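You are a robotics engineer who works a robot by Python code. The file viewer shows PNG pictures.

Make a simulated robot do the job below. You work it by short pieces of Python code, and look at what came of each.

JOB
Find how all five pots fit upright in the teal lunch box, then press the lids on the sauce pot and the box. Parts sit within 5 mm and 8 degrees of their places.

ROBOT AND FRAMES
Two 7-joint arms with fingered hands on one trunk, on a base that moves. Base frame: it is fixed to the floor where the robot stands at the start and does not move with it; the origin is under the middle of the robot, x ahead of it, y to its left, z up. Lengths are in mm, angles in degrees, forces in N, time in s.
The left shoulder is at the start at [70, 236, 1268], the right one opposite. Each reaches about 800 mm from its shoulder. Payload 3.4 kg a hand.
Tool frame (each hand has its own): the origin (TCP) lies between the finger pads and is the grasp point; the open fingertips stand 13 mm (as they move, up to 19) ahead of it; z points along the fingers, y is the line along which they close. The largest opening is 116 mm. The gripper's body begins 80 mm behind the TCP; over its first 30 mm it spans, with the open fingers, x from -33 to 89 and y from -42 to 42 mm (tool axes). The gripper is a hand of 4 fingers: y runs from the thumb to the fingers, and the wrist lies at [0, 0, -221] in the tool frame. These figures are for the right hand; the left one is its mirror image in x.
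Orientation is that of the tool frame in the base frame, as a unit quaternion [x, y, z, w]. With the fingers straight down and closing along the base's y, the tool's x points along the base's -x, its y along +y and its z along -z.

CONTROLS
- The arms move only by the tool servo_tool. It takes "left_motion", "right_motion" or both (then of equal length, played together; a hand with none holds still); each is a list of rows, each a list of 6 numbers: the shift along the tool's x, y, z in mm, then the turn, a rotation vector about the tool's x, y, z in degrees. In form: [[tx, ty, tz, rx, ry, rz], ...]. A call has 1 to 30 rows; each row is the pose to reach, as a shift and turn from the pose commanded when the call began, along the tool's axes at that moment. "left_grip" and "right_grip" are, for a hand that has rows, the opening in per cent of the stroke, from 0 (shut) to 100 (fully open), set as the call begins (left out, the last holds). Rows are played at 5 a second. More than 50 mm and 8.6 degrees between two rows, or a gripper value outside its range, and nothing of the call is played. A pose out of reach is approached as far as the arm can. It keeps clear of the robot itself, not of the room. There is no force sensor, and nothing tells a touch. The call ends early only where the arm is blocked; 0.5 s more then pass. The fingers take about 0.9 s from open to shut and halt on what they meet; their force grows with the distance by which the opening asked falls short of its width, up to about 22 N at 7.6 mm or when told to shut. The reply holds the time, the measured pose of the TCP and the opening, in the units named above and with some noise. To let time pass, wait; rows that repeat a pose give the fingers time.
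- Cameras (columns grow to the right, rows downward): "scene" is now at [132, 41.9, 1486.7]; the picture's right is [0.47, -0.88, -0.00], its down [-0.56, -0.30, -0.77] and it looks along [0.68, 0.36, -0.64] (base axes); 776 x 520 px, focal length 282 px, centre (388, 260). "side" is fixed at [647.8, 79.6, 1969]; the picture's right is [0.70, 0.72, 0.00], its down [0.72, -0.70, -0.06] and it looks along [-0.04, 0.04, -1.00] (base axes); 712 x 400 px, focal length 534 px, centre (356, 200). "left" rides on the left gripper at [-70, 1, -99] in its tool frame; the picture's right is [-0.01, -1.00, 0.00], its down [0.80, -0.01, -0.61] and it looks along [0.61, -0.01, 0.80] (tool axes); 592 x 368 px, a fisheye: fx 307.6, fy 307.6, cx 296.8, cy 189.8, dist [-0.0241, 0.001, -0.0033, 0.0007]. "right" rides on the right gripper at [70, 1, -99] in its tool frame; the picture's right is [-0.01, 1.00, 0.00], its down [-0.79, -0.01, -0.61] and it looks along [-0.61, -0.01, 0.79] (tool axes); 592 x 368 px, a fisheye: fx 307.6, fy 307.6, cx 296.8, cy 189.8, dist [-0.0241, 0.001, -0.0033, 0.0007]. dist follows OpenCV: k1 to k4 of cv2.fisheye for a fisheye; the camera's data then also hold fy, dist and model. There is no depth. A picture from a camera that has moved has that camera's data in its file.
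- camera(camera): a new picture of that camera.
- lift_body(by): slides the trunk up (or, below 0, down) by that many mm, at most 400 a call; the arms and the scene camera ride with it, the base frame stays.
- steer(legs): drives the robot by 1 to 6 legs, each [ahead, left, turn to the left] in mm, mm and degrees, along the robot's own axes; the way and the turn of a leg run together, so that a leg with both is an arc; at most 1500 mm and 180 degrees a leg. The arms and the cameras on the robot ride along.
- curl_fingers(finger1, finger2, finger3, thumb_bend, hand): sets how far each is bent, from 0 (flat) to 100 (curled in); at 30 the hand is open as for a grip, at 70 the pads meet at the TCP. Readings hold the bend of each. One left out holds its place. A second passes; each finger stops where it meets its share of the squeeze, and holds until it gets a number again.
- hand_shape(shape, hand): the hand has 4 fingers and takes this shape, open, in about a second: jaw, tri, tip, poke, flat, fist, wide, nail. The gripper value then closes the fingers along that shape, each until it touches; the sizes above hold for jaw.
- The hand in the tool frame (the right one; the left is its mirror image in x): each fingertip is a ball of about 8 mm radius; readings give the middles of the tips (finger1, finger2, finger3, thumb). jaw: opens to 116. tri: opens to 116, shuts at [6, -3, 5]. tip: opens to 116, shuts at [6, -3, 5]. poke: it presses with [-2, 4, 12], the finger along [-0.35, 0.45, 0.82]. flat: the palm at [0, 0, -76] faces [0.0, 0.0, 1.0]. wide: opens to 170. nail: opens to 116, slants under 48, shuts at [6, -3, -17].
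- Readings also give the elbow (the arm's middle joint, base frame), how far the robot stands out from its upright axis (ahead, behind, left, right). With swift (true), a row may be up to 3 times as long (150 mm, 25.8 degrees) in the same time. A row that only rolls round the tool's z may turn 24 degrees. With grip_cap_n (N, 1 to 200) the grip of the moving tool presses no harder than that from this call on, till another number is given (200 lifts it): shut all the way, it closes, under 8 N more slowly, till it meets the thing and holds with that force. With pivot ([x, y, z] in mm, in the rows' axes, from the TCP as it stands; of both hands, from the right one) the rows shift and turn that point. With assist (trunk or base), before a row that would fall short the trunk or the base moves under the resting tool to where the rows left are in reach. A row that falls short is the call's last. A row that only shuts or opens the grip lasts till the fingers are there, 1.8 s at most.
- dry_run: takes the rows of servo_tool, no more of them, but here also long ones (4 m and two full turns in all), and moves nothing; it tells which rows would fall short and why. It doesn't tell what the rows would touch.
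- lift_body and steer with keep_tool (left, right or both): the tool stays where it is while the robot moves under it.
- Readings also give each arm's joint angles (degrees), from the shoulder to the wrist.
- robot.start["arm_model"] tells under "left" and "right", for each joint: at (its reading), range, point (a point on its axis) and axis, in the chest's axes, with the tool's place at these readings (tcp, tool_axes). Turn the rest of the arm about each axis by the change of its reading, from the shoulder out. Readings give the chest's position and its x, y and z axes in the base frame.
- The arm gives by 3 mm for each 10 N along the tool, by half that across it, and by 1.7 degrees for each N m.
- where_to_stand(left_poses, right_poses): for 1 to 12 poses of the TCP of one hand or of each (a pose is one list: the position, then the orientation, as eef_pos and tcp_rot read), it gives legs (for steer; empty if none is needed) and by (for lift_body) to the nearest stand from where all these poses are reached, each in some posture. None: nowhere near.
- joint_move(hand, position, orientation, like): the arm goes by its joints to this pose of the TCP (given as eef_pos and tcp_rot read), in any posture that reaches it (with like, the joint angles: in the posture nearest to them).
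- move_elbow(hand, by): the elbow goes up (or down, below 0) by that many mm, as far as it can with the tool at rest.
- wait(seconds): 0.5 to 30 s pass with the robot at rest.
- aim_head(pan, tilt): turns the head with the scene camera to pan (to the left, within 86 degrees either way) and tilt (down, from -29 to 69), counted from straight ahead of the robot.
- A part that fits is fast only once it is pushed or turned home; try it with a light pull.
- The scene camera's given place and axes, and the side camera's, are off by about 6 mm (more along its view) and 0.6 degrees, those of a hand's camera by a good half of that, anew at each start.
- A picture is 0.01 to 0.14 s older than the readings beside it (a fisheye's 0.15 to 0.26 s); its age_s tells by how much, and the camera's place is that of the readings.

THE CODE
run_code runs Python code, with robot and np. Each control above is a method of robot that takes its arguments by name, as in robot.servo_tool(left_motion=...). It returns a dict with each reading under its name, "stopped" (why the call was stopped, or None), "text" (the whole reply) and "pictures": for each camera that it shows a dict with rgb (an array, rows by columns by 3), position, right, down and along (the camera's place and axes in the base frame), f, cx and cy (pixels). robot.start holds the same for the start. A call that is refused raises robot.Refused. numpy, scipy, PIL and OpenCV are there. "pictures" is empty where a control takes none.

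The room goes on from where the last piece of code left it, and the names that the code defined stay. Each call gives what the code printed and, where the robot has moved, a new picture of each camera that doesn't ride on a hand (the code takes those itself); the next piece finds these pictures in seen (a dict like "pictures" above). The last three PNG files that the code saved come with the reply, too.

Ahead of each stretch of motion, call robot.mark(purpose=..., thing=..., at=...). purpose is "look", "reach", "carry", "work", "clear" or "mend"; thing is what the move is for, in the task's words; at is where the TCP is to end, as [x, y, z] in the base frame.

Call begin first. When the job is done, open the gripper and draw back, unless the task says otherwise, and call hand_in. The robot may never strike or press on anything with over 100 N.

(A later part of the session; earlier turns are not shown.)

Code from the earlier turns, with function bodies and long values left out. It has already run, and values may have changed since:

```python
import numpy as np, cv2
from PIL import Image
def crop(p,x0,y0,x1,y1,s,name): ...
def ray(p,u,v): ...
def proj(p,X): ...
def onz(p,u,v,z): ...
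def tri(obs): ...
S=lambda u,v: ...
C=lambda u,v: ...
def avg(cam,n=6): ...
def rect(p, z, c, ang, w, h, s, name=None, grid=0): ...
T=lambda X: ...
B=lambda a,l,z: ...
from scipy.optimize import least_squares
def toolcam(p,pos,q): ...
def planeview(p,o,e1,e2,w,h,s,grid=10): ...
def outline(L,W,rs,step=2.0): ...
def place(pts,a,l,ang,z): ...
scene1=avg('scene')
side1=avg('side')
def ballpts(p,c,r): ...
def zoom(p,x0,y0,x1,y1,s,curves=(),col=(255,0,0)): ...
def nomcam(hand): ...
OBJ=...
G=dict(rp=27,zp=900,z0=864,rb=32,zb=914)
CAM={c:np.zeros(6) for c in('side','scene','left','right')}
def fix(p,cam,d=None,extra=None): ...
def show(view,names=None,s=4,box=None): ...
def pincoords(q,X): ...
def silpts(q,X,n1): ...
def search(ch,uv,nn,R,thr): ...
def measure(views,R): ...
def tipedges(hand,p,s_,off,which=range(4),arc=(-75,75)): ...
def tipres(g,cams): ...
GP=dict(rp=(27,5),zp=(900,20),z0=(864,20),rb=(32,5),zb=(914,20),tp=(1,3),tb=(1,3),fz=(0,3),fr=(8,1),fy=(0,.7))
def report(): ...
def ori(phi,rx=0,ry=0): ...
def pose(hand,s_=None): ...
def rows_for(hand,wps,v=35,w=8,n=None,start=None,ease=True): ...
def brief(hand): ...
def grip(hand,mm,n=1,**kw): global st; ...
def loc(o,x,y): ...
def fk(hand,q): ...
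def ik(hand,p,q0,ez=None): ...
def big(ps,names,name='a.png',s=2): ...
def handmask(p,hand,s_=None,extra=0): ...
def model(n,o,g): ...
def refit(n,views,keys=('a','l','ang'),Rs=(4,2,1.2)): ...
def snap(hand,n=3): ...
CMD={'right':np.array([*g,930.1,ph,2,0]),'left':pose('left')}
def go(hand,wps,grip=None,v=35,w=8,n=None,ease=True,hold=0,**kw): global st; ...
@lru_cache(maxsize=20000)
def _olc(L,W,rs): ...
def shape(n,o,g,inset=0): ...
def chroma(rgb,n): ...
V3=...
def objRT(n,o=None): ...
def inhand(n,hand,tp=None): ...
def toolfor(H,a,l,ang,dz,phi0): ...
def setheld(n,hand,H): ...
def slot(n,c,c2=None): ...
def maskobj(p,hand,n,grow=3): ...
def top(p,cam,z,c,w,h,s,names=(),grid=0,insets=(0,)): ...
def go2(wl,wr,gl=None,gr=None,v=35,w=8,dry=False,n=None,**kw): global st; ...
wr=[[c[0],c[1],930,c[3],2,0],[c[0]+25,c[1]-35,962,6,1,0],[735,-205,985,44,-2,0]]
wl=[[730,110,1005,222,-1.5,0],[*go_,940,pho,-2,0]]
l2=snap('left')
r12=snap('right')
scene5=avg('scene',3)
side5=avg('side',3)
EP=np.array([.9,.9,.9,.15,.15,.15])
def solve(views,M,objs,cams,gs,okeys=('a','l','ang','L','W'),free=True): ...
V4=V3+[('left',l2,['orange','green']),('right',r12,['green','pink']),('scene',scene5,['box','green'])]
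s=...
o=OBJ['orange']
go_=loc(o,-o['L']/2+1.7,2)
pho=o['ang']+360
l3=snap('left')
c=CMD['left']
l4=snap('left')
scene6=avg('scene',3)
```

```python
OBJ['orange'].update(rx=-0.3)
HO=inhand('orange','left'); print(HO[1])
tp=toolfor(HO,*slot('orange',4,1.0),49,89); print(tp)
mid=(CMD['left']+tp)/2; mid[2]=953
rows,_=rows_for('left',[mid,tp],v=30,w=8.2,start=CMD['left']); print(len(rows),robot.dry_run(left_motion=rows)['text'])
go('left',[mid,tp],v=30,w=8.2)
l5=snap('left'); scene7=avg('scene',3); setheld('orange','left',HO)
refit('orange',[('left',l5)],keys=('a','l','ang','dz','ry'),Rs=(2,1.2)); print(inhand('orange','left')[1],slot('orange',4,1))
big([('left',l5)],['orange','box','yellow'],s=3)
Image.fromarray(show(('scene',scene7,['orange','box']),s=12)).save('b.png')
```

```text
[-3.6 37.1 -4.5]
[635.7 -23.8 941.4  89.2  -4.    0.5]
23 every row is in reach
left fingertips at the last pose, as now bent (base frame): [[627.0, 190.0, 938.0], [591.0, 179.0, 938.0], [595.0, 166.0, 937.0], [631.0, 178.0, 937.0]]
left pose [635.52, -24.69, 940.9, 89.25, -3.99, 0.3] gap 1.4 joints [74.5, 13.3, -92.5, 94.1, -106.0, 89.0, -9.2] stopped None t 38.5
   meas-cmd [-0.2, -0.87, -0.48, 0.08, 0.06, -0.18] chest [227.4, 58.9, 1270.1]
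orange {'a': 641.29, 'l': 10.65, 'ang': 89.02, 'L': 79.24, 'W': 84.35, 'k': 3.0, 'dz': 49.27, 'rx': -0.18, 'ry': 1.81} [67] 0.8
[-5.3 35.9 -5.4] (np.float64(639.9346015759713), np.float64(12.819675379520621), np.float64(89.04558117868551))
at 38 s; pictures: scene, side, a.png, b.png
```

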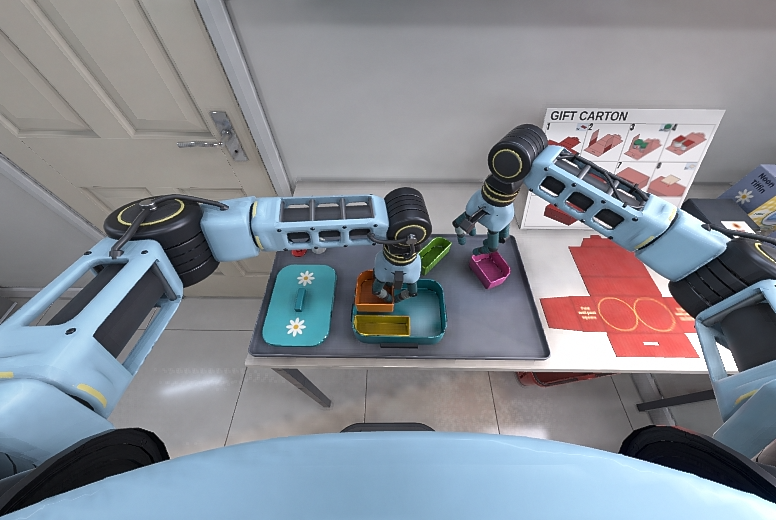

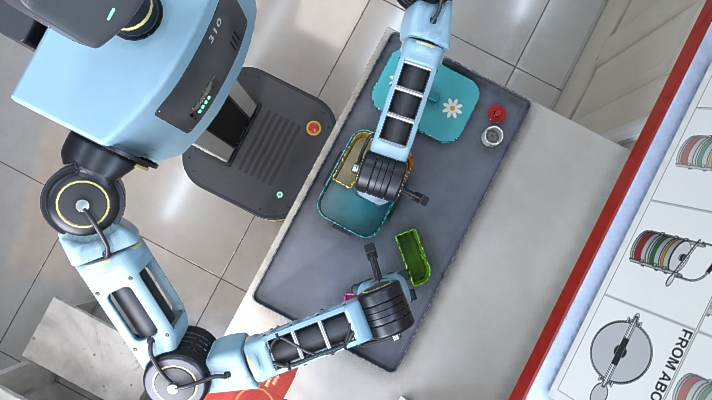

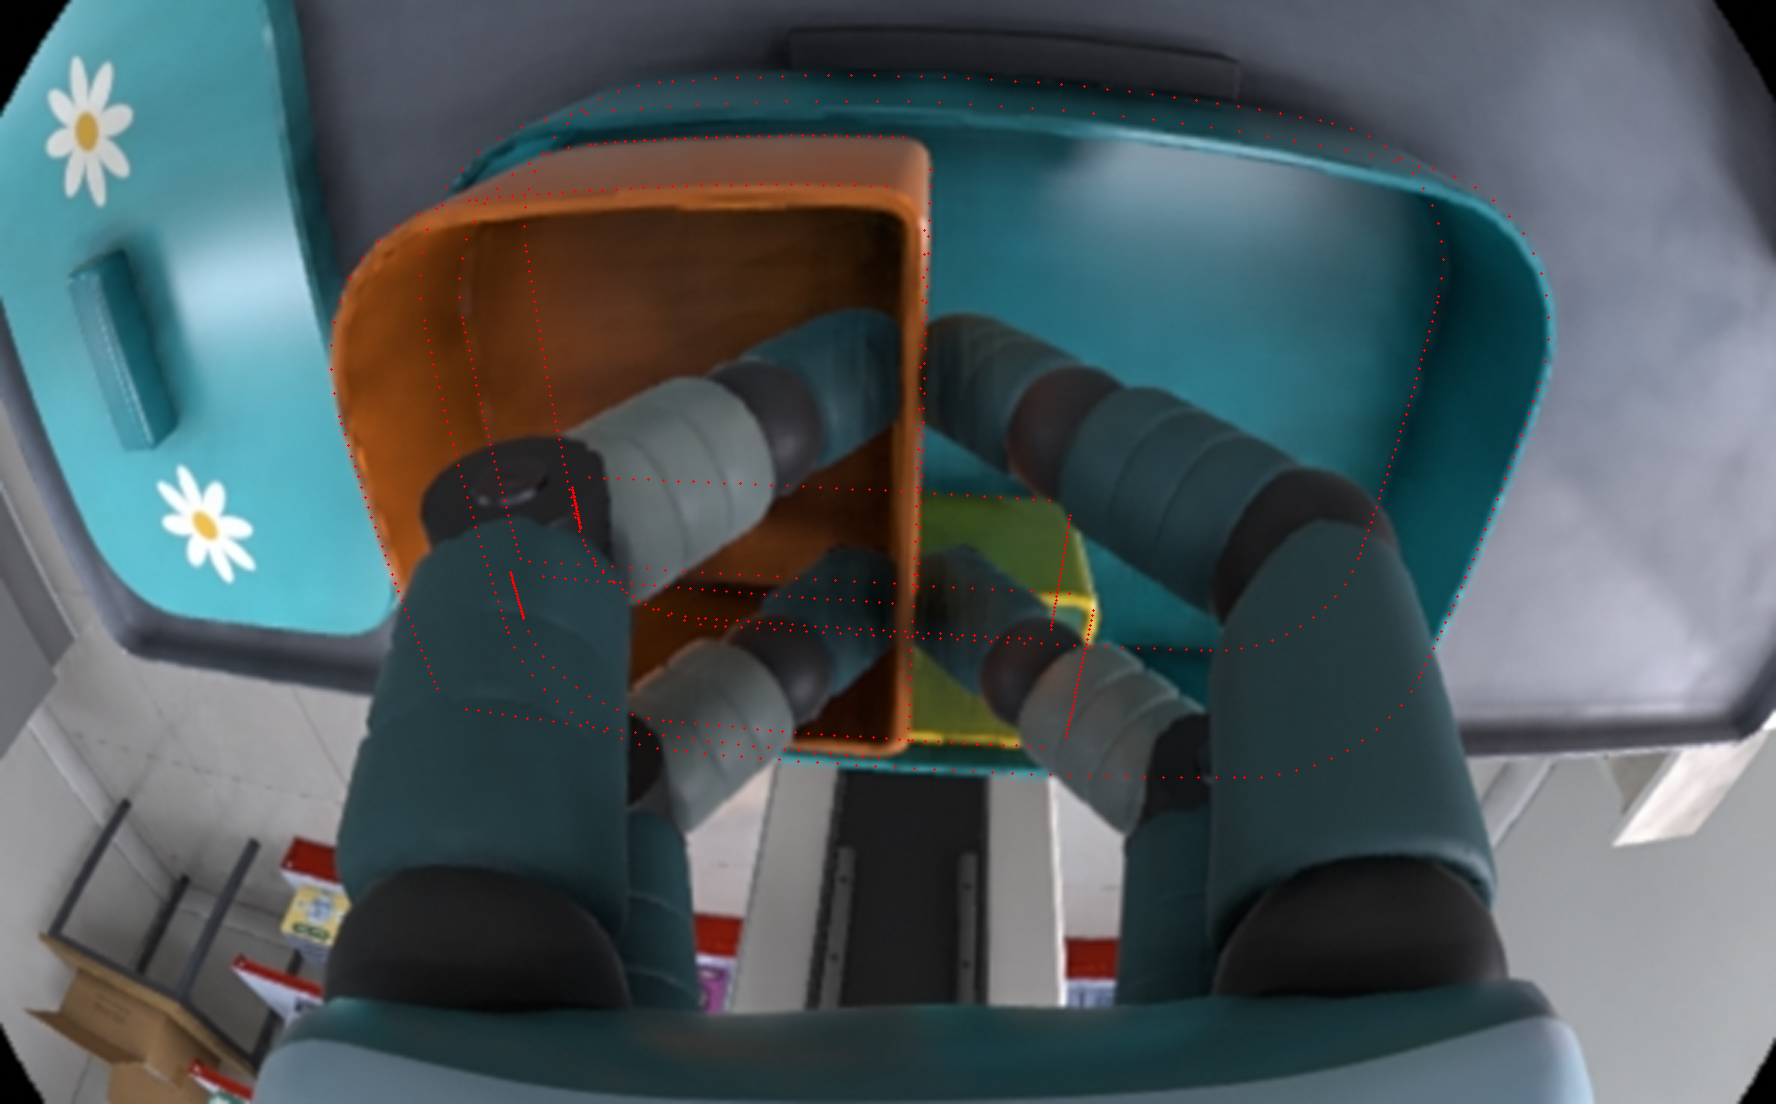

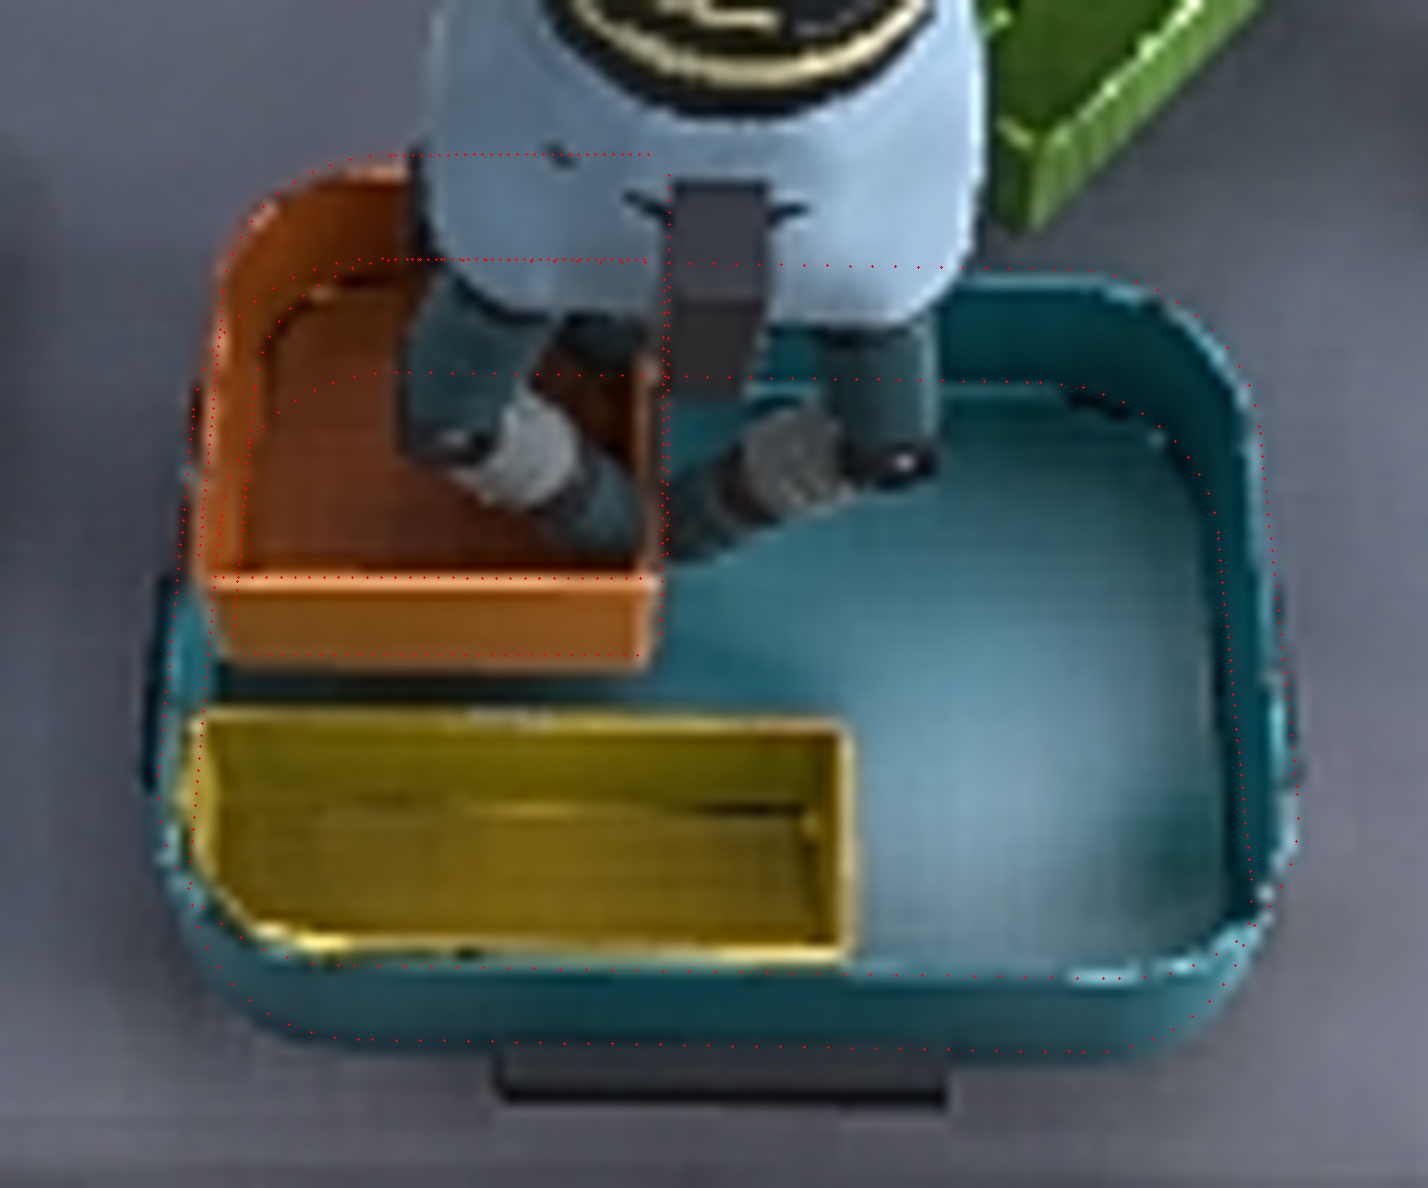

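```python
WALL=2.5
HO=inhand('orange','left'); off=pose('left')-CMD['left']; off[4:]=0
s_=slot('orange',3,1.7); print(s_)
tp=toolfor(HO,*s_,8,89)-off; print(tp)
t1=tp.copy(); t1[2]=CMD['left'][2]-4
go('left',[t1,tp],v=12)
l6=snap('left'); scene8=avg('scene',3); setheld('orange','left',HO)
refit('orange',[('left',l6)],keys=('a','l','ang','dz','ry'),Rs=(2,1.2)); print(inhand('orange','left')[1])
Image.fromarray(top(l6,'left',907.4,(616,-40),220,160,8,['box','orange'])).save('a.png')
Image.fromarray(show(('scene',scene8,['box']),s=12)).save('b.png')
```

```text
(np.float64(639.6579629698342), np.float64(14.22447824170254), np.float64(89.04558117868551))
[634.1 -20.  899.   89.2  -5.8   0.5]
left pose [633.86, -19.91, 898.6, 89.14, -5.76, 0.49] gap 1.4 joints [71.3, 11.6, -96.3, 89.9, -109.3, 85.9, -10.0] stopped None t 40.0
   meas-cmd [-0.22, 0.07, -0.41, -0.06, 0.04, 0.02] chest [227.4, 58.9, 1270.1]
orange {'a': 640.18, 'l': 14.31, 'ang': 88.61, 'L': 79.24, 'W': 84.35, 'k': 3.0, 'dz': 6.21, 'rx': 0.02, 'ry': -0.61} [34] 0.5
[-5.8 34.8 -3.6]
at 40 s; pictures: scene, side, a.png, b.png
```

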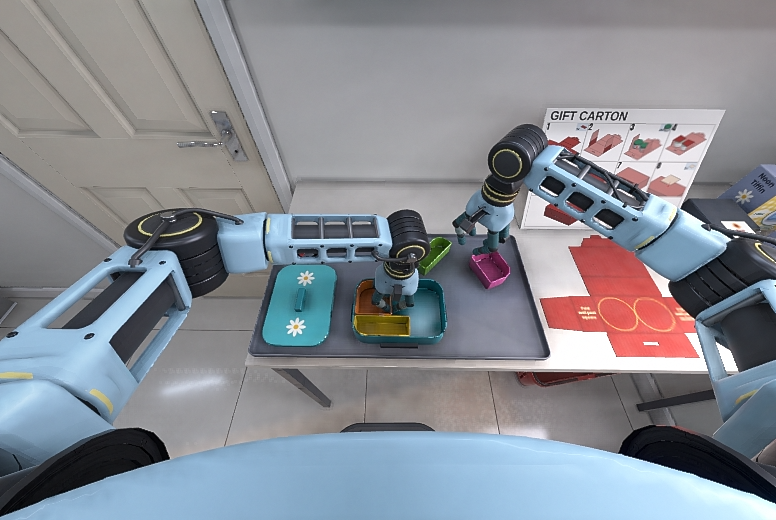

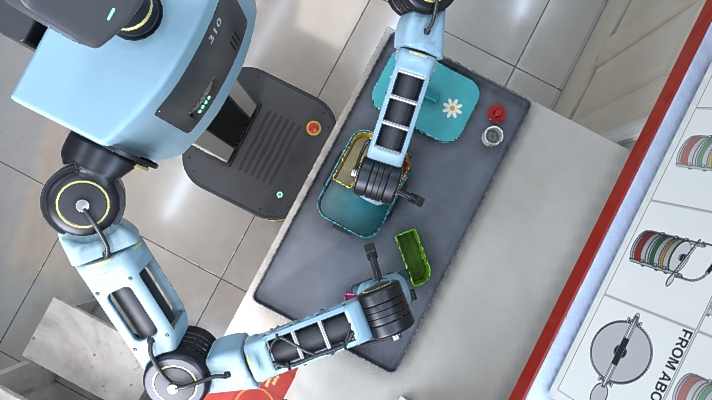

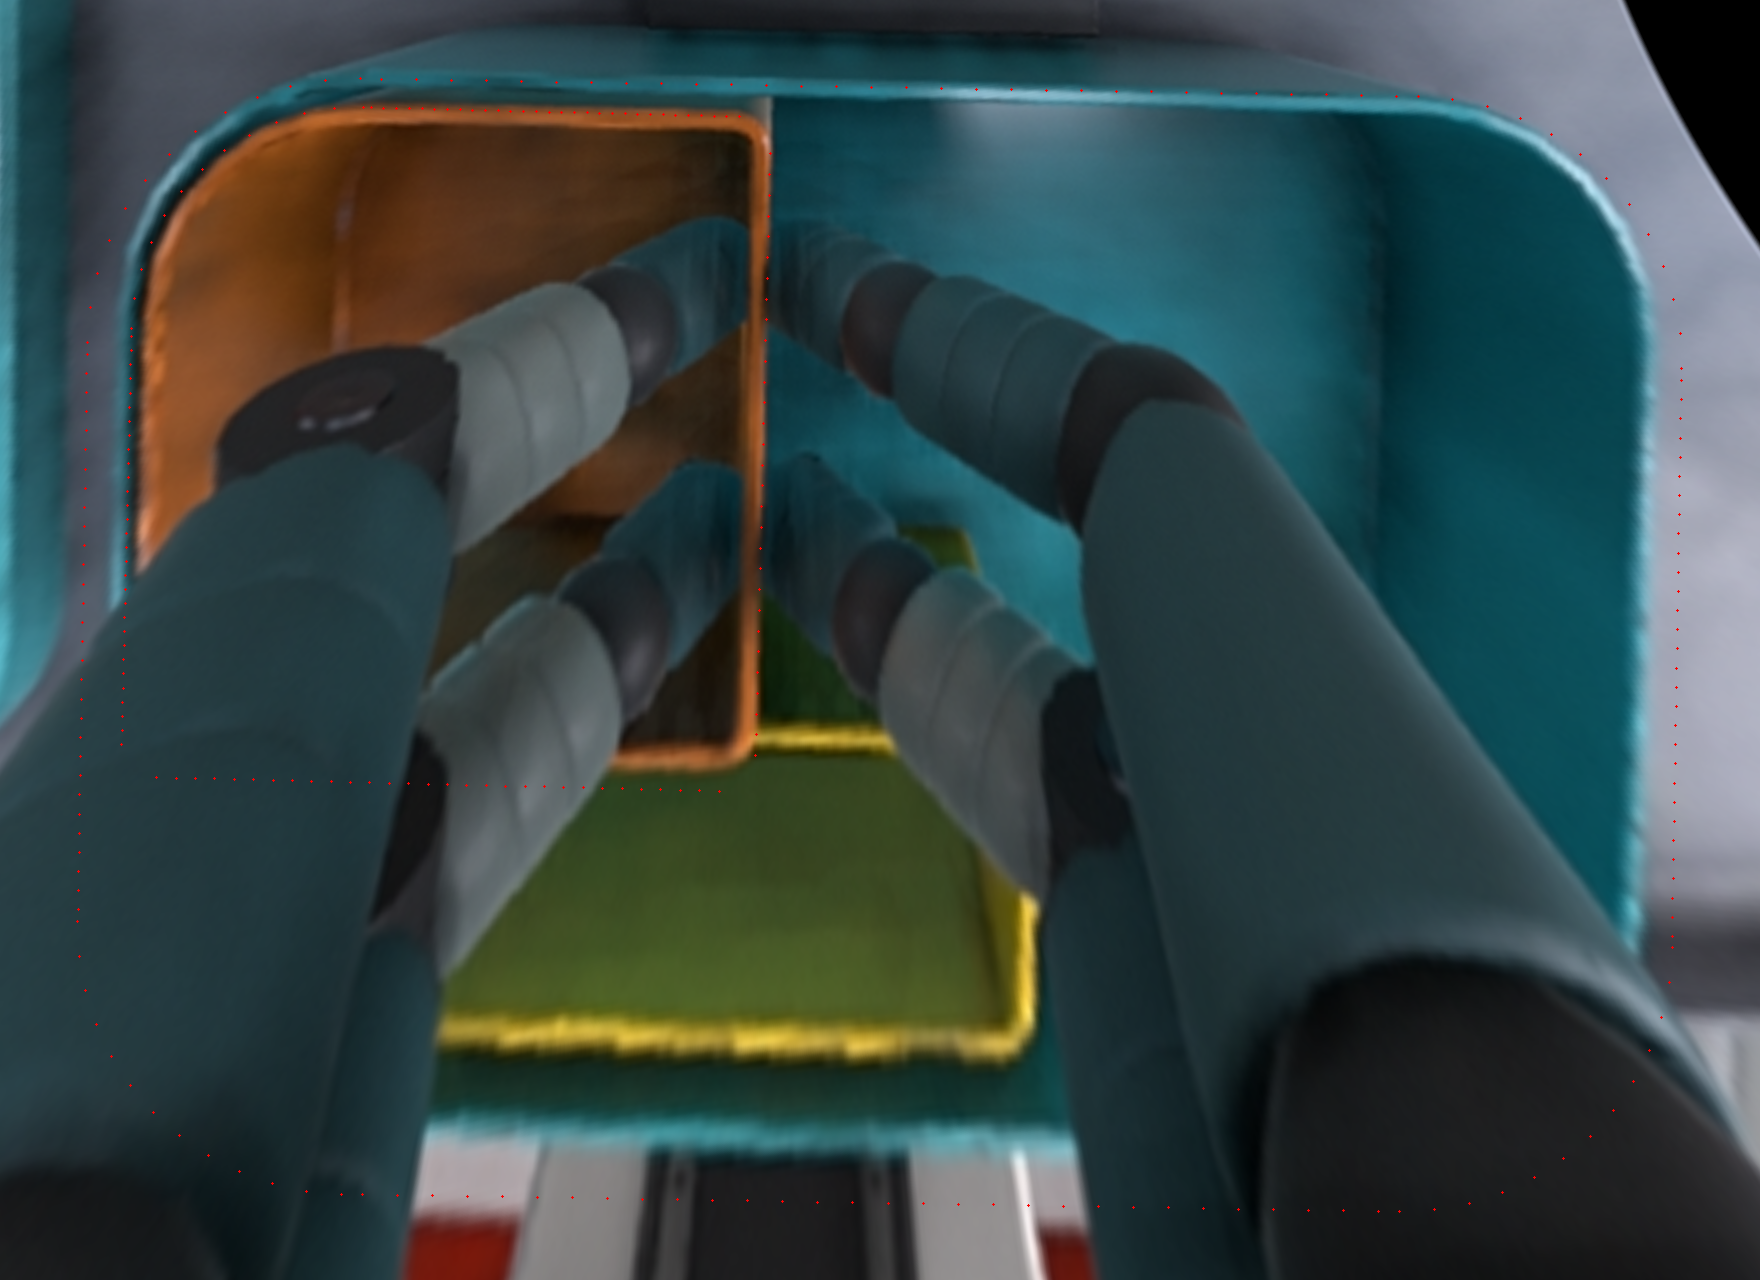

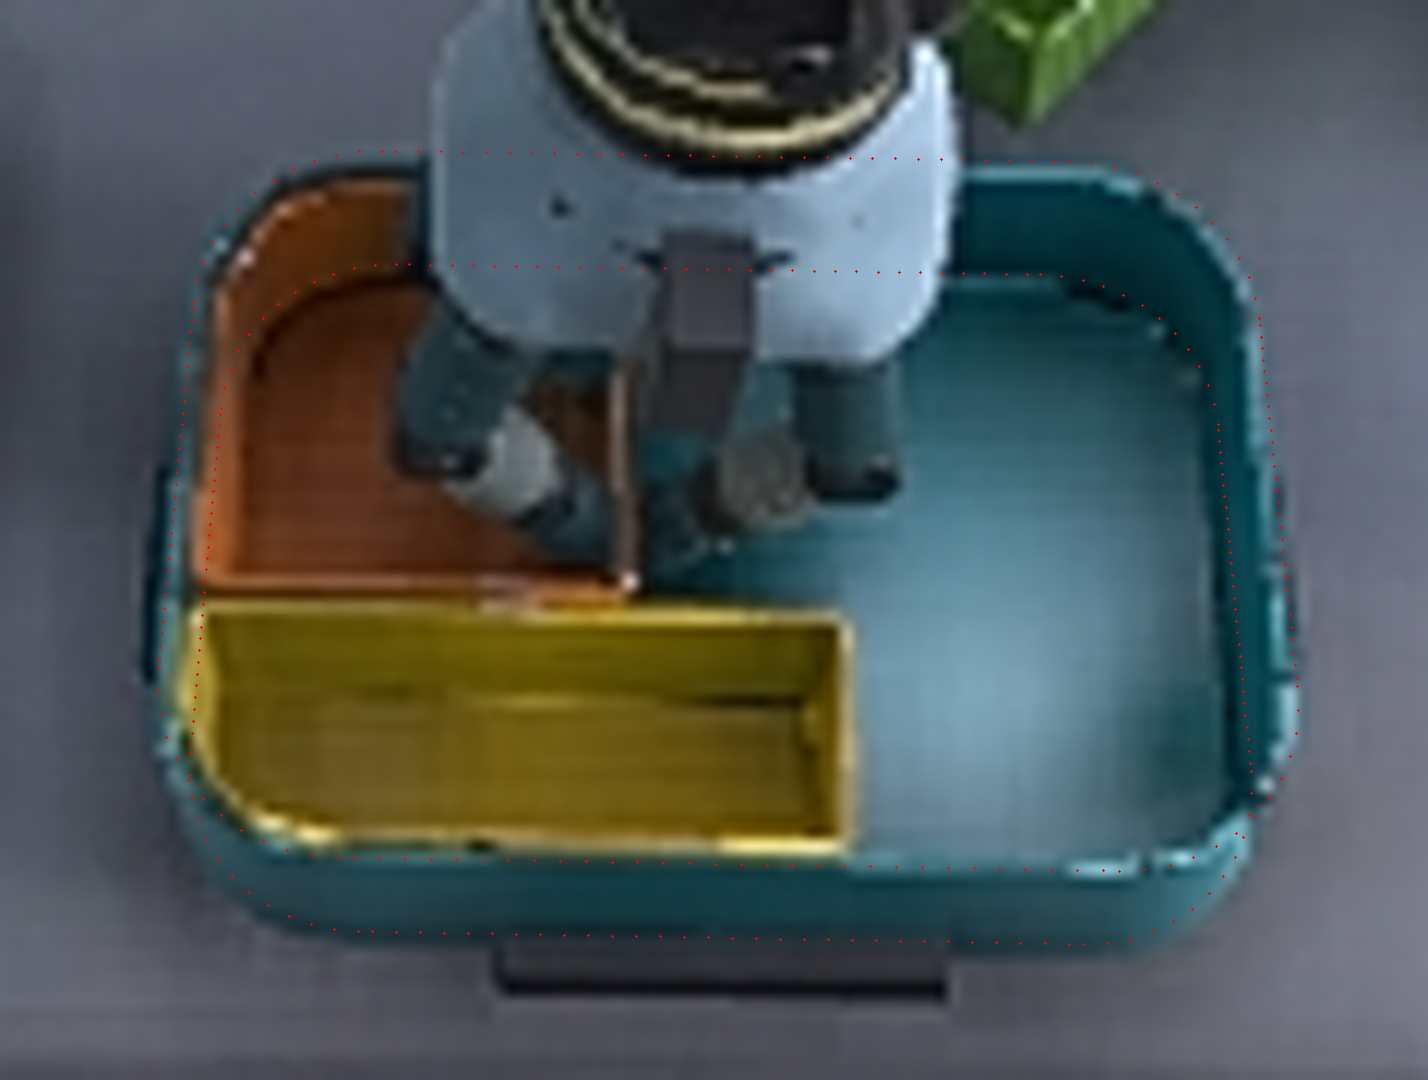

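```python
a=snap('left'); print(a['age_s'],np.abs(a['rgb'].astype(int)-l6['rgb']).mean())
st=robot.wait(seconds=0.5); brief('left')
l7=snap('left'); print(np.abs(l7['rgb'].astype(int)-l6['rgb']).mean())
Image.fromarray(top(l7,'left',907.4,(616,-40),220,160,8,['box','orange'])).save('a.png')
```

```text
0.239 1.0383173594790442
left pose [633.82, -20.01, 898.7, 89.14, -5.76, 0.49] gap 1.4 joints [71.3, 11.6, -96.3, 90.0, -109.3, 85.9, -10.0] stopped None t 40.5
5.645108083627106
at 40 s; pictures: scene, side, a.png
```

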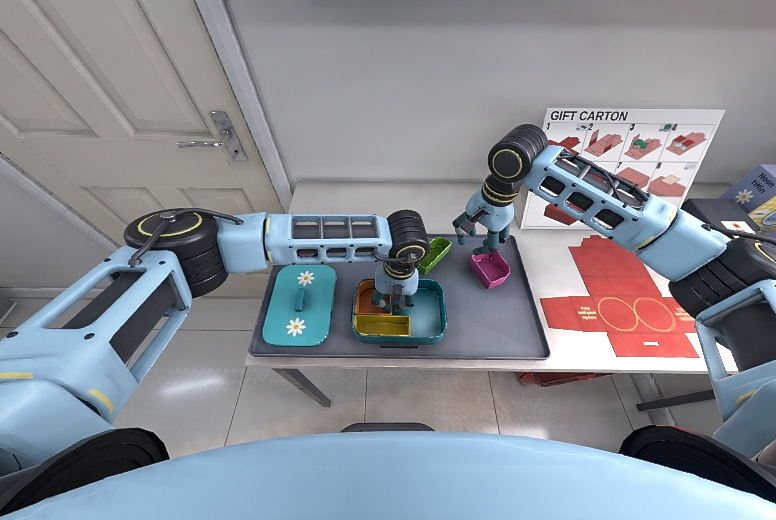

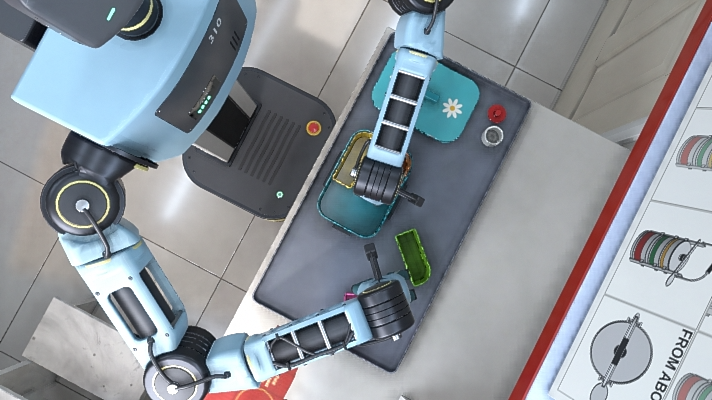

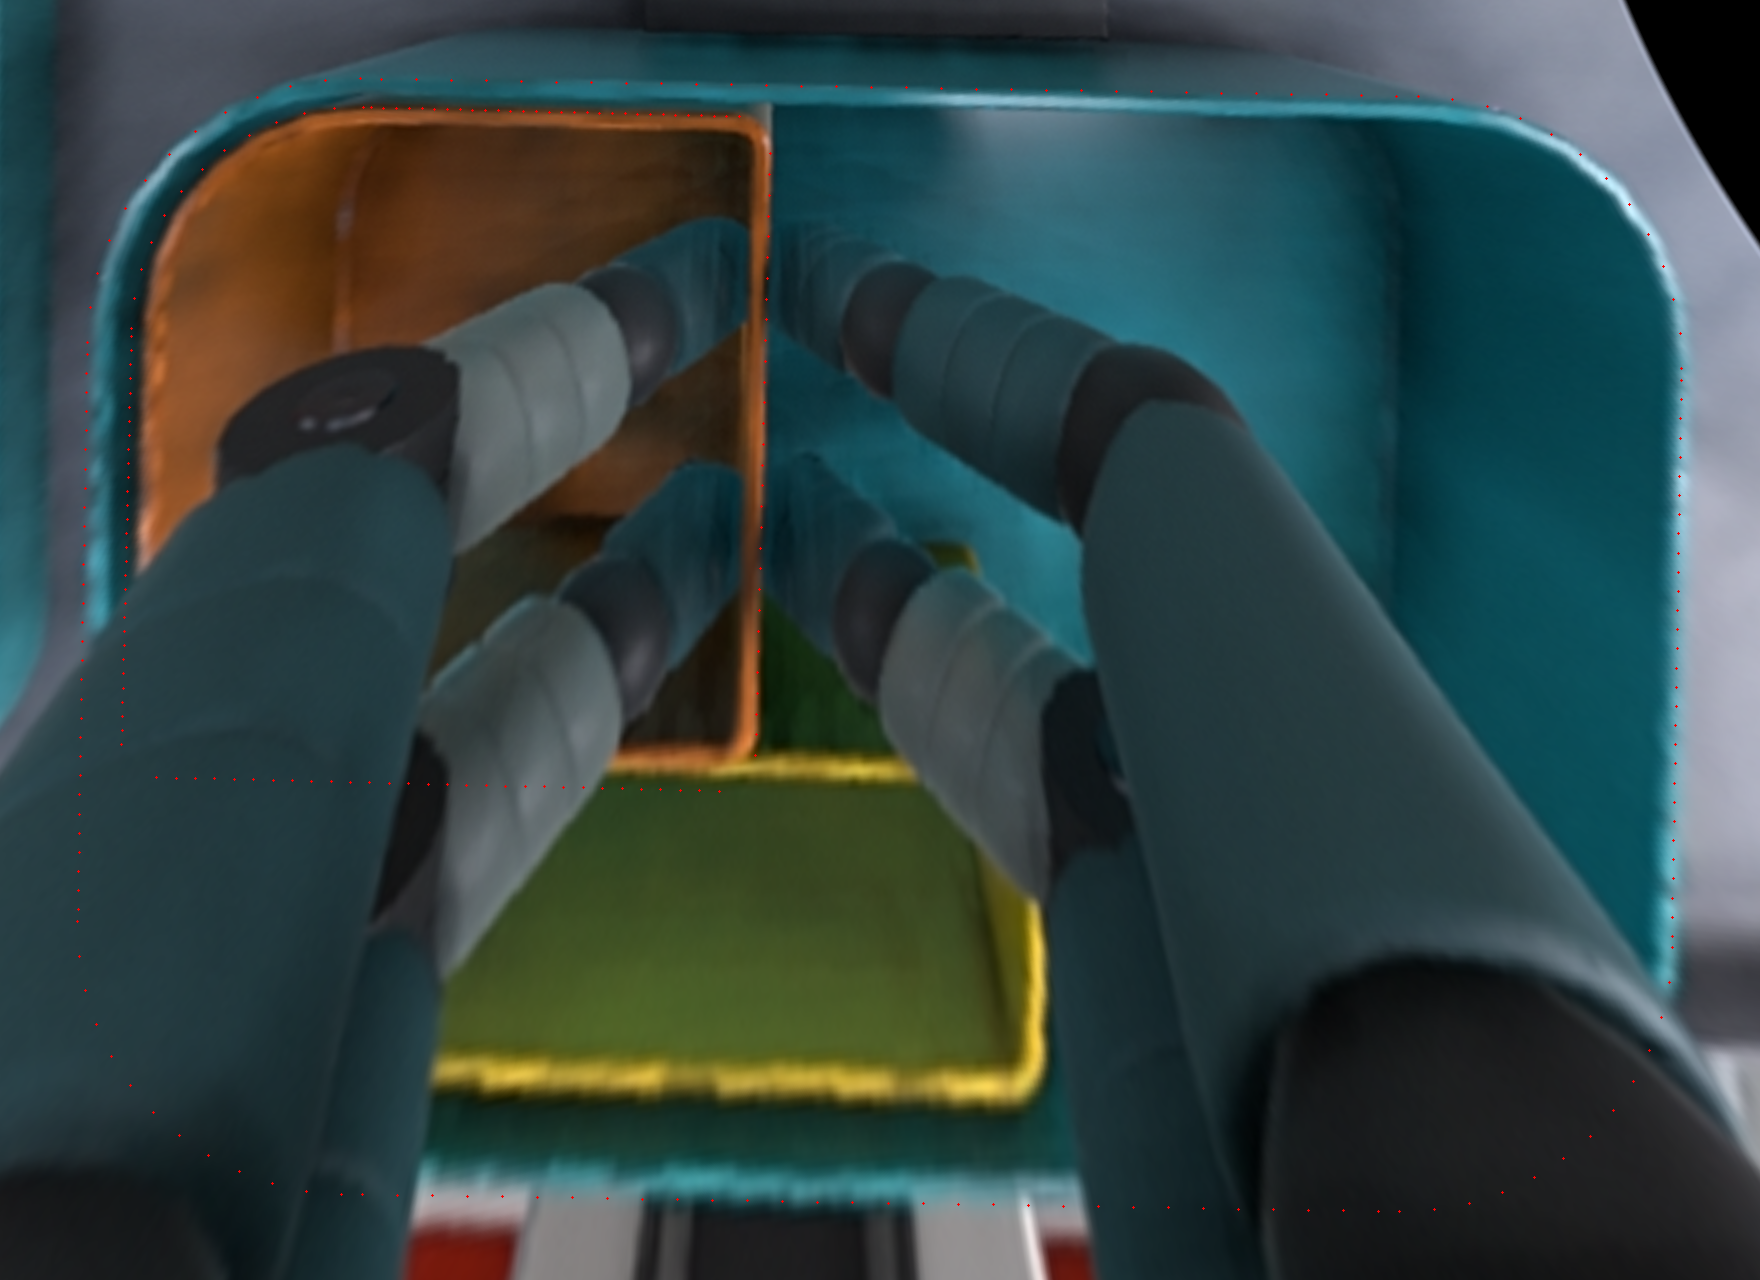

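```python
tp=CMD['left']+np.array([-0.2,1.6,-4.2,0.2,0.6,0])
go('left',[tp],n=2)
robot.mark(purpose='clear',thing='orange pot',at=B(tp[0],tp[1],935).tolist())
grip('left',16)
l8=snap('left')
Image.fromarray(top(l8,'left',904,(616,-40),220,160,7,['box'])).save('a.png')
# sauce pot and its lid, from the pictures taken beside them
def circ(a,l,z,r,n=48):
    t=np.linspace(0,2*np.pi,n,endpoint=False); return np.array([B(a+r*np.cos(x),l+r*np.sin(x),z) for x in t])
for nm,obs in dict(rim=[(l2,'left',420+530/9,60+765/9),(l3,'left',513.5,194.5),(l4,'left',472,152),(side1,'side',None,None)],).items(): pass
Image.fromarray(np.hstack([zoom(l3,455,95,592,235,7),zoom(l4,420,60,557,200,7)])).save('b.png')
```

```text
left pose [633.92, -20.99, 896.2, 89.49, -5.28, 0.32] gap 1.5 joints [70.9, 12.1, -96.4, 90.2, -109.7, 85.3, -9.8] stopped None t 41.1
   meas-cmd [0.04, -2.6, 1.39, 0.1, -0.07, -0.15] chest [226.4, 57.6, 1269.9]
left pose [633.06, -20.7, 894.6, 89.61, -5.2, 0.56] gap 16.2 joints [70.7, 12.1, -96.5, 90.1, -109.7, 85.1, -9.7] stopped None t 42.1
[[-18.2, 16.2, 5.6], [19.1, 16.0, 4.6], [19.0, -15.4, 3.4], [-19.5, -15.6, 4.9]] [65.0, 65.0, 65.0, 64.0]
at 42 s; pictures: scene, side, a.png, b.png
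```

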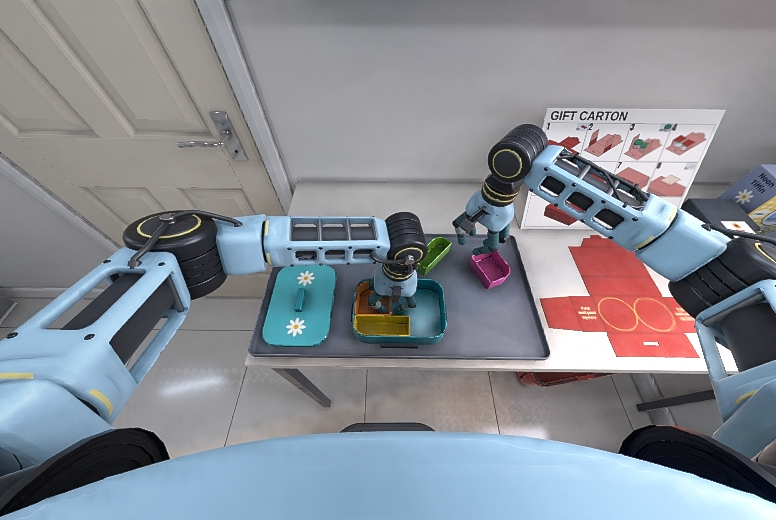

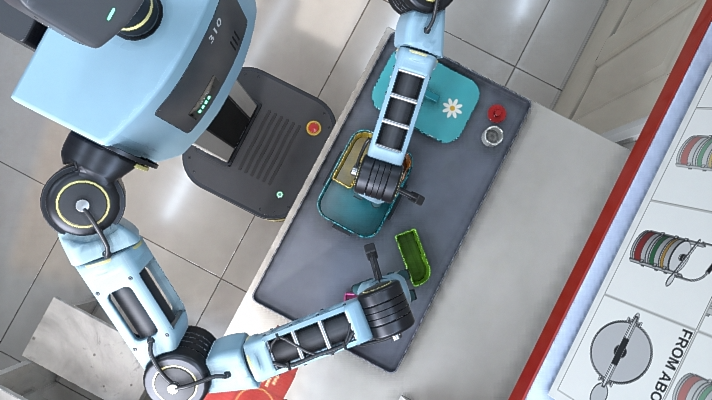

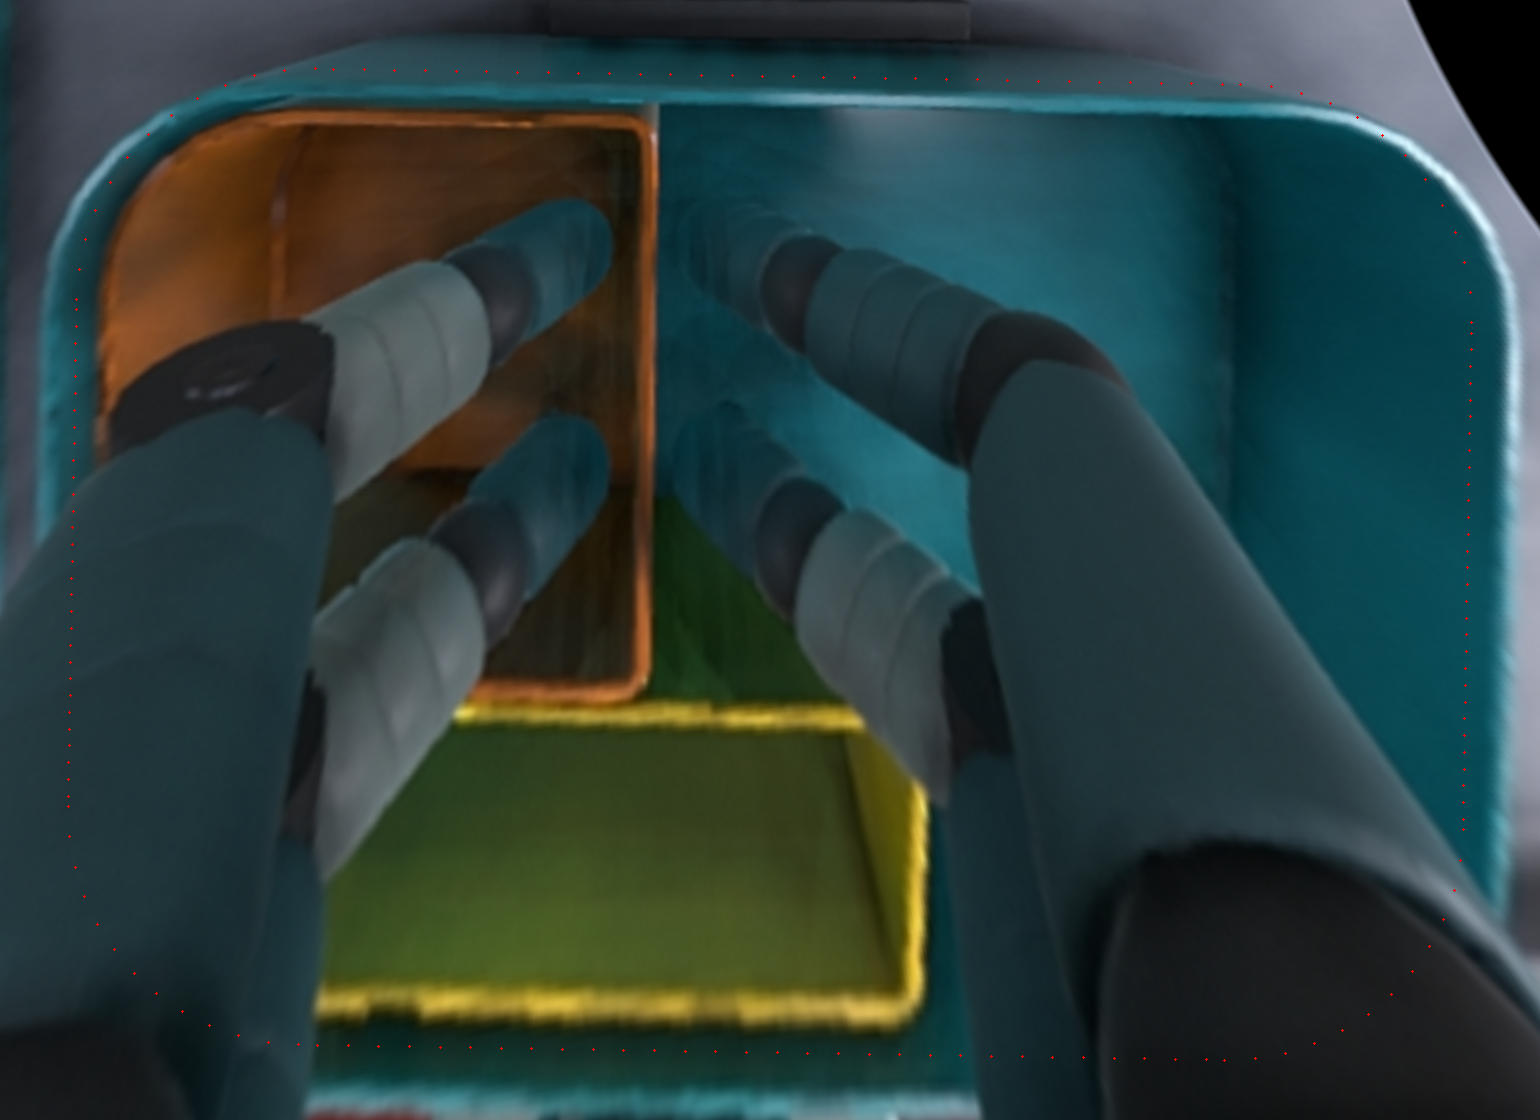

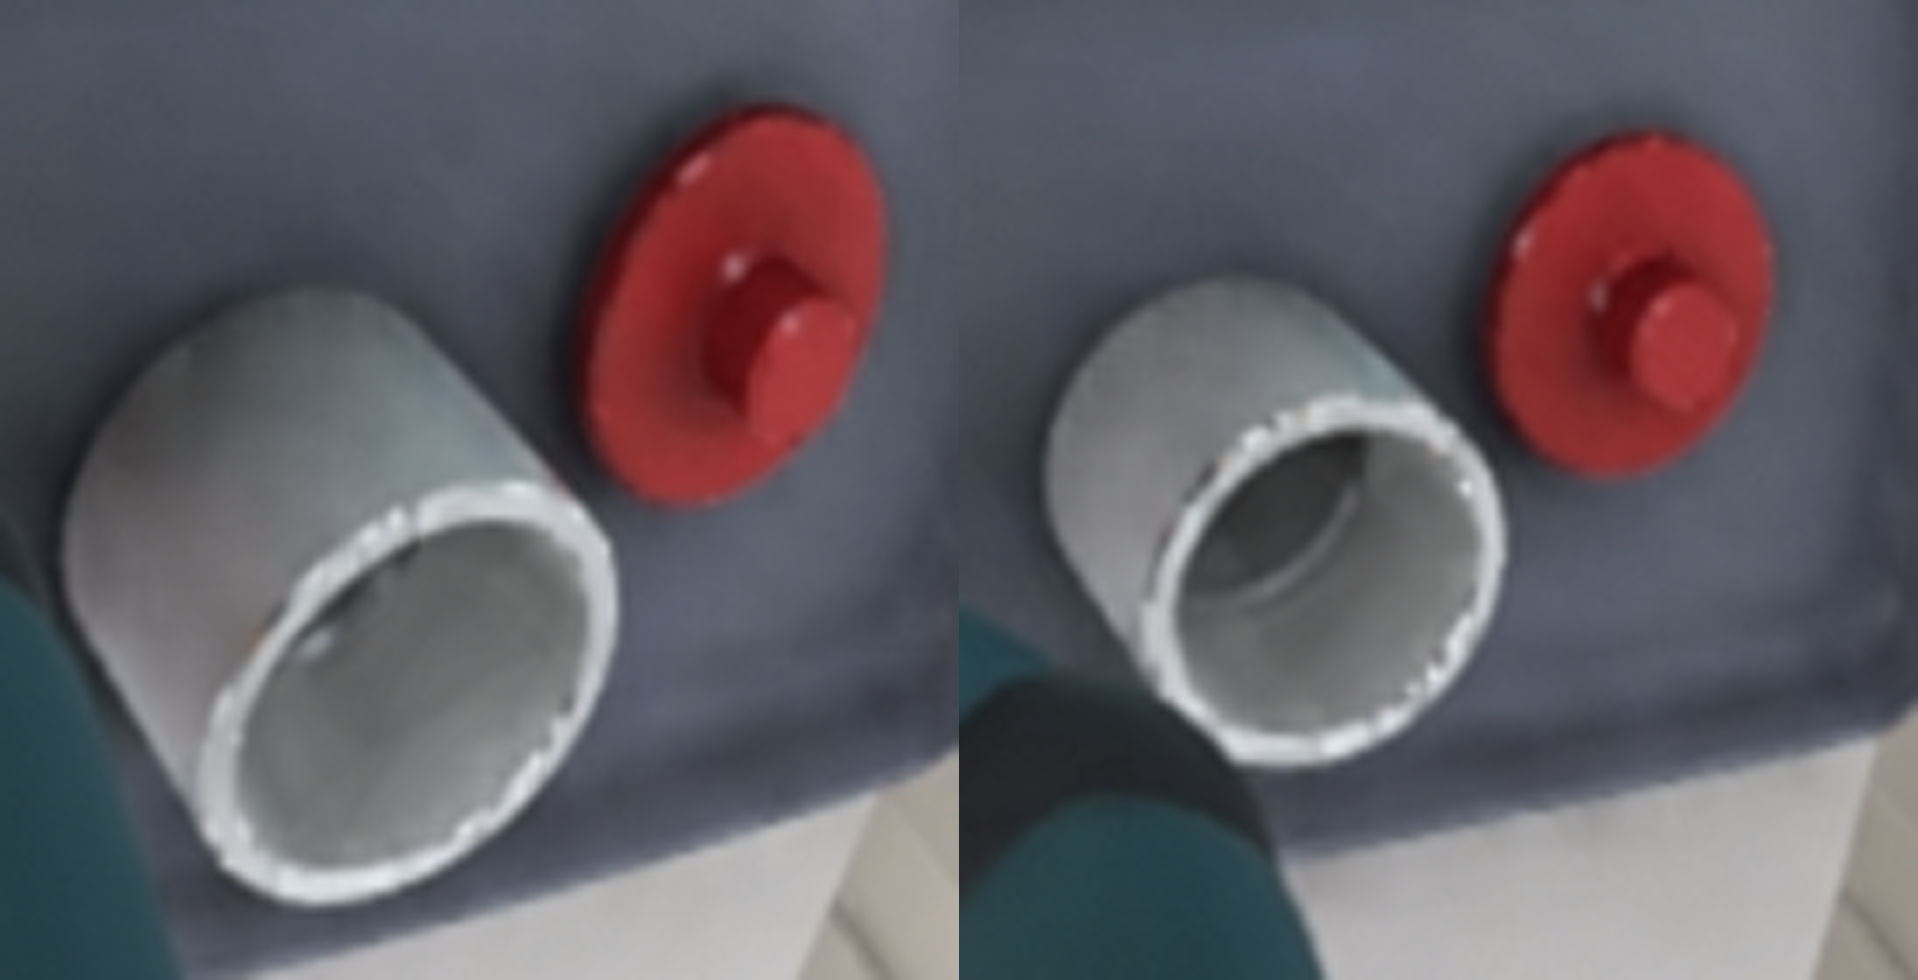

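```python
A=lambda pts:[(455+(u+.5)/7-.5,95+(v+.5)/7-.5) for u,v in pts]
Bq=lambda pts:[(420+(u-959+.5)/7-.5,60+(v+.5)/7-.5) for u,v in pts]
D=dict(rim=(A([(200,790),(300,590),(410,505),(500,480),(570,495),(610,545),(619,610),(600,700),(560,775),(490,840),(400,890),(320,905),(240,880),(207,835)]),Bq([(1145,640),(1165,530),(1230,450),(1300,405),(1370,397),(1440,420),(1490,475),(1504,545),(1485,630),(1430,710),(1360,755),(1290,768),(1230,755),(1165,700)])),
bot=(A([(63,540),(80,460),(130,390),(200,330),(260,297),(320,287),(380,305)]),Bq([(1046,460),(1065,385),(1110,330),(1170,293),(1240,277),(1300,292)])),
disc=(A([(590,400),(600,320),(640,230),(700,155),(770,112),(830,125),(875,180),(887,240),(880,300),(820,420),(760,485),(690,507),(630,485),(600,445)]),Bq([(1490,350),(1505,270),(1550,195),(1610,148),(1660,137),(1720,155),(1760,205),(1773,270),(1755,360),(1700,435),(1650,470),(1600,478),(1540,455),(1503,405)])),
ktop=(A([(748,400),(765,335),(815,298),(852,325),(848,385),(800,440),(765,440)]),Bq([(1636,350),(1655,300),(1700,283),(1733,310),(1733,365),(1690,408),(1650,395)])),
kbase=(A([(705,340),(720,290),(770,255),(715,380)]),Bq([(1590,330),(1605,280),(1650,255)])))
Q=[fix(l3,'left'),fix(l4,'left')]
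def cres(key,a,l,z,r): return [np.hypot(*(T(onz(q,u,v,z))[:2]-[a,l]))-r for q,pts in zip(Q,D[key]) for u,v in pts]
s=least_squares(lambda x:cres('rim',*x[:4])+cres('bot',x[0],x[1],x[4],x[5]),[802,166,895,19,865,18]); print('sauce a,l,zrim,r,zbot,rbot',s.x,np.std(s.fun))
s2=least_squares(lambda x:cres('disc',*x[:4])+cres('ktop',x[0],x[1],x[4],x[5])+cres('kbase',x[0],x[1],x[2],x[5]),[790,216,871,19,880,7]); print('lid a,l,zdisc,r,zknob,rknob',s2.x,np.std(s2.fun))
ims=[]
for cam,p in(('side',side1),('scene',scene1)):
    q=fix(p,cam); cs=[proj(q,circ(*s.x[:4])),proj(q,circ(s.x[0],s.x[1],s.x[4],s.x[5])),proj(q,circ(*s2.x[:4])),proj(q,circ(s2.x[0],s2.x[1],s2.x[4],s2.x[5],20))]
    m=np.vstack(cs).mean(0).astype(int); ims.append(zoom(p,m[0]-30,m[1]-30,m[0]+30,m[1]+30,14,cs,(255,255,0)))
Image.fromarray(np.hstack(ims)).save('b.png')
Image.fromarray(zoom(l5,0,0,150,230,6)).save('c.png')
```

```text
sauce a,l,zrim,r,zbot,rbot [810.3 172.2 888.4  20.3 860.5  20.5] 0.7977388066720705
lid a,l,zdisc,r,zknob,rknob [800.3 227.4 861.6  20.6 870.7   7.4] 0.9641545317947353
at 42 s; pictures: b.png, c.png
```

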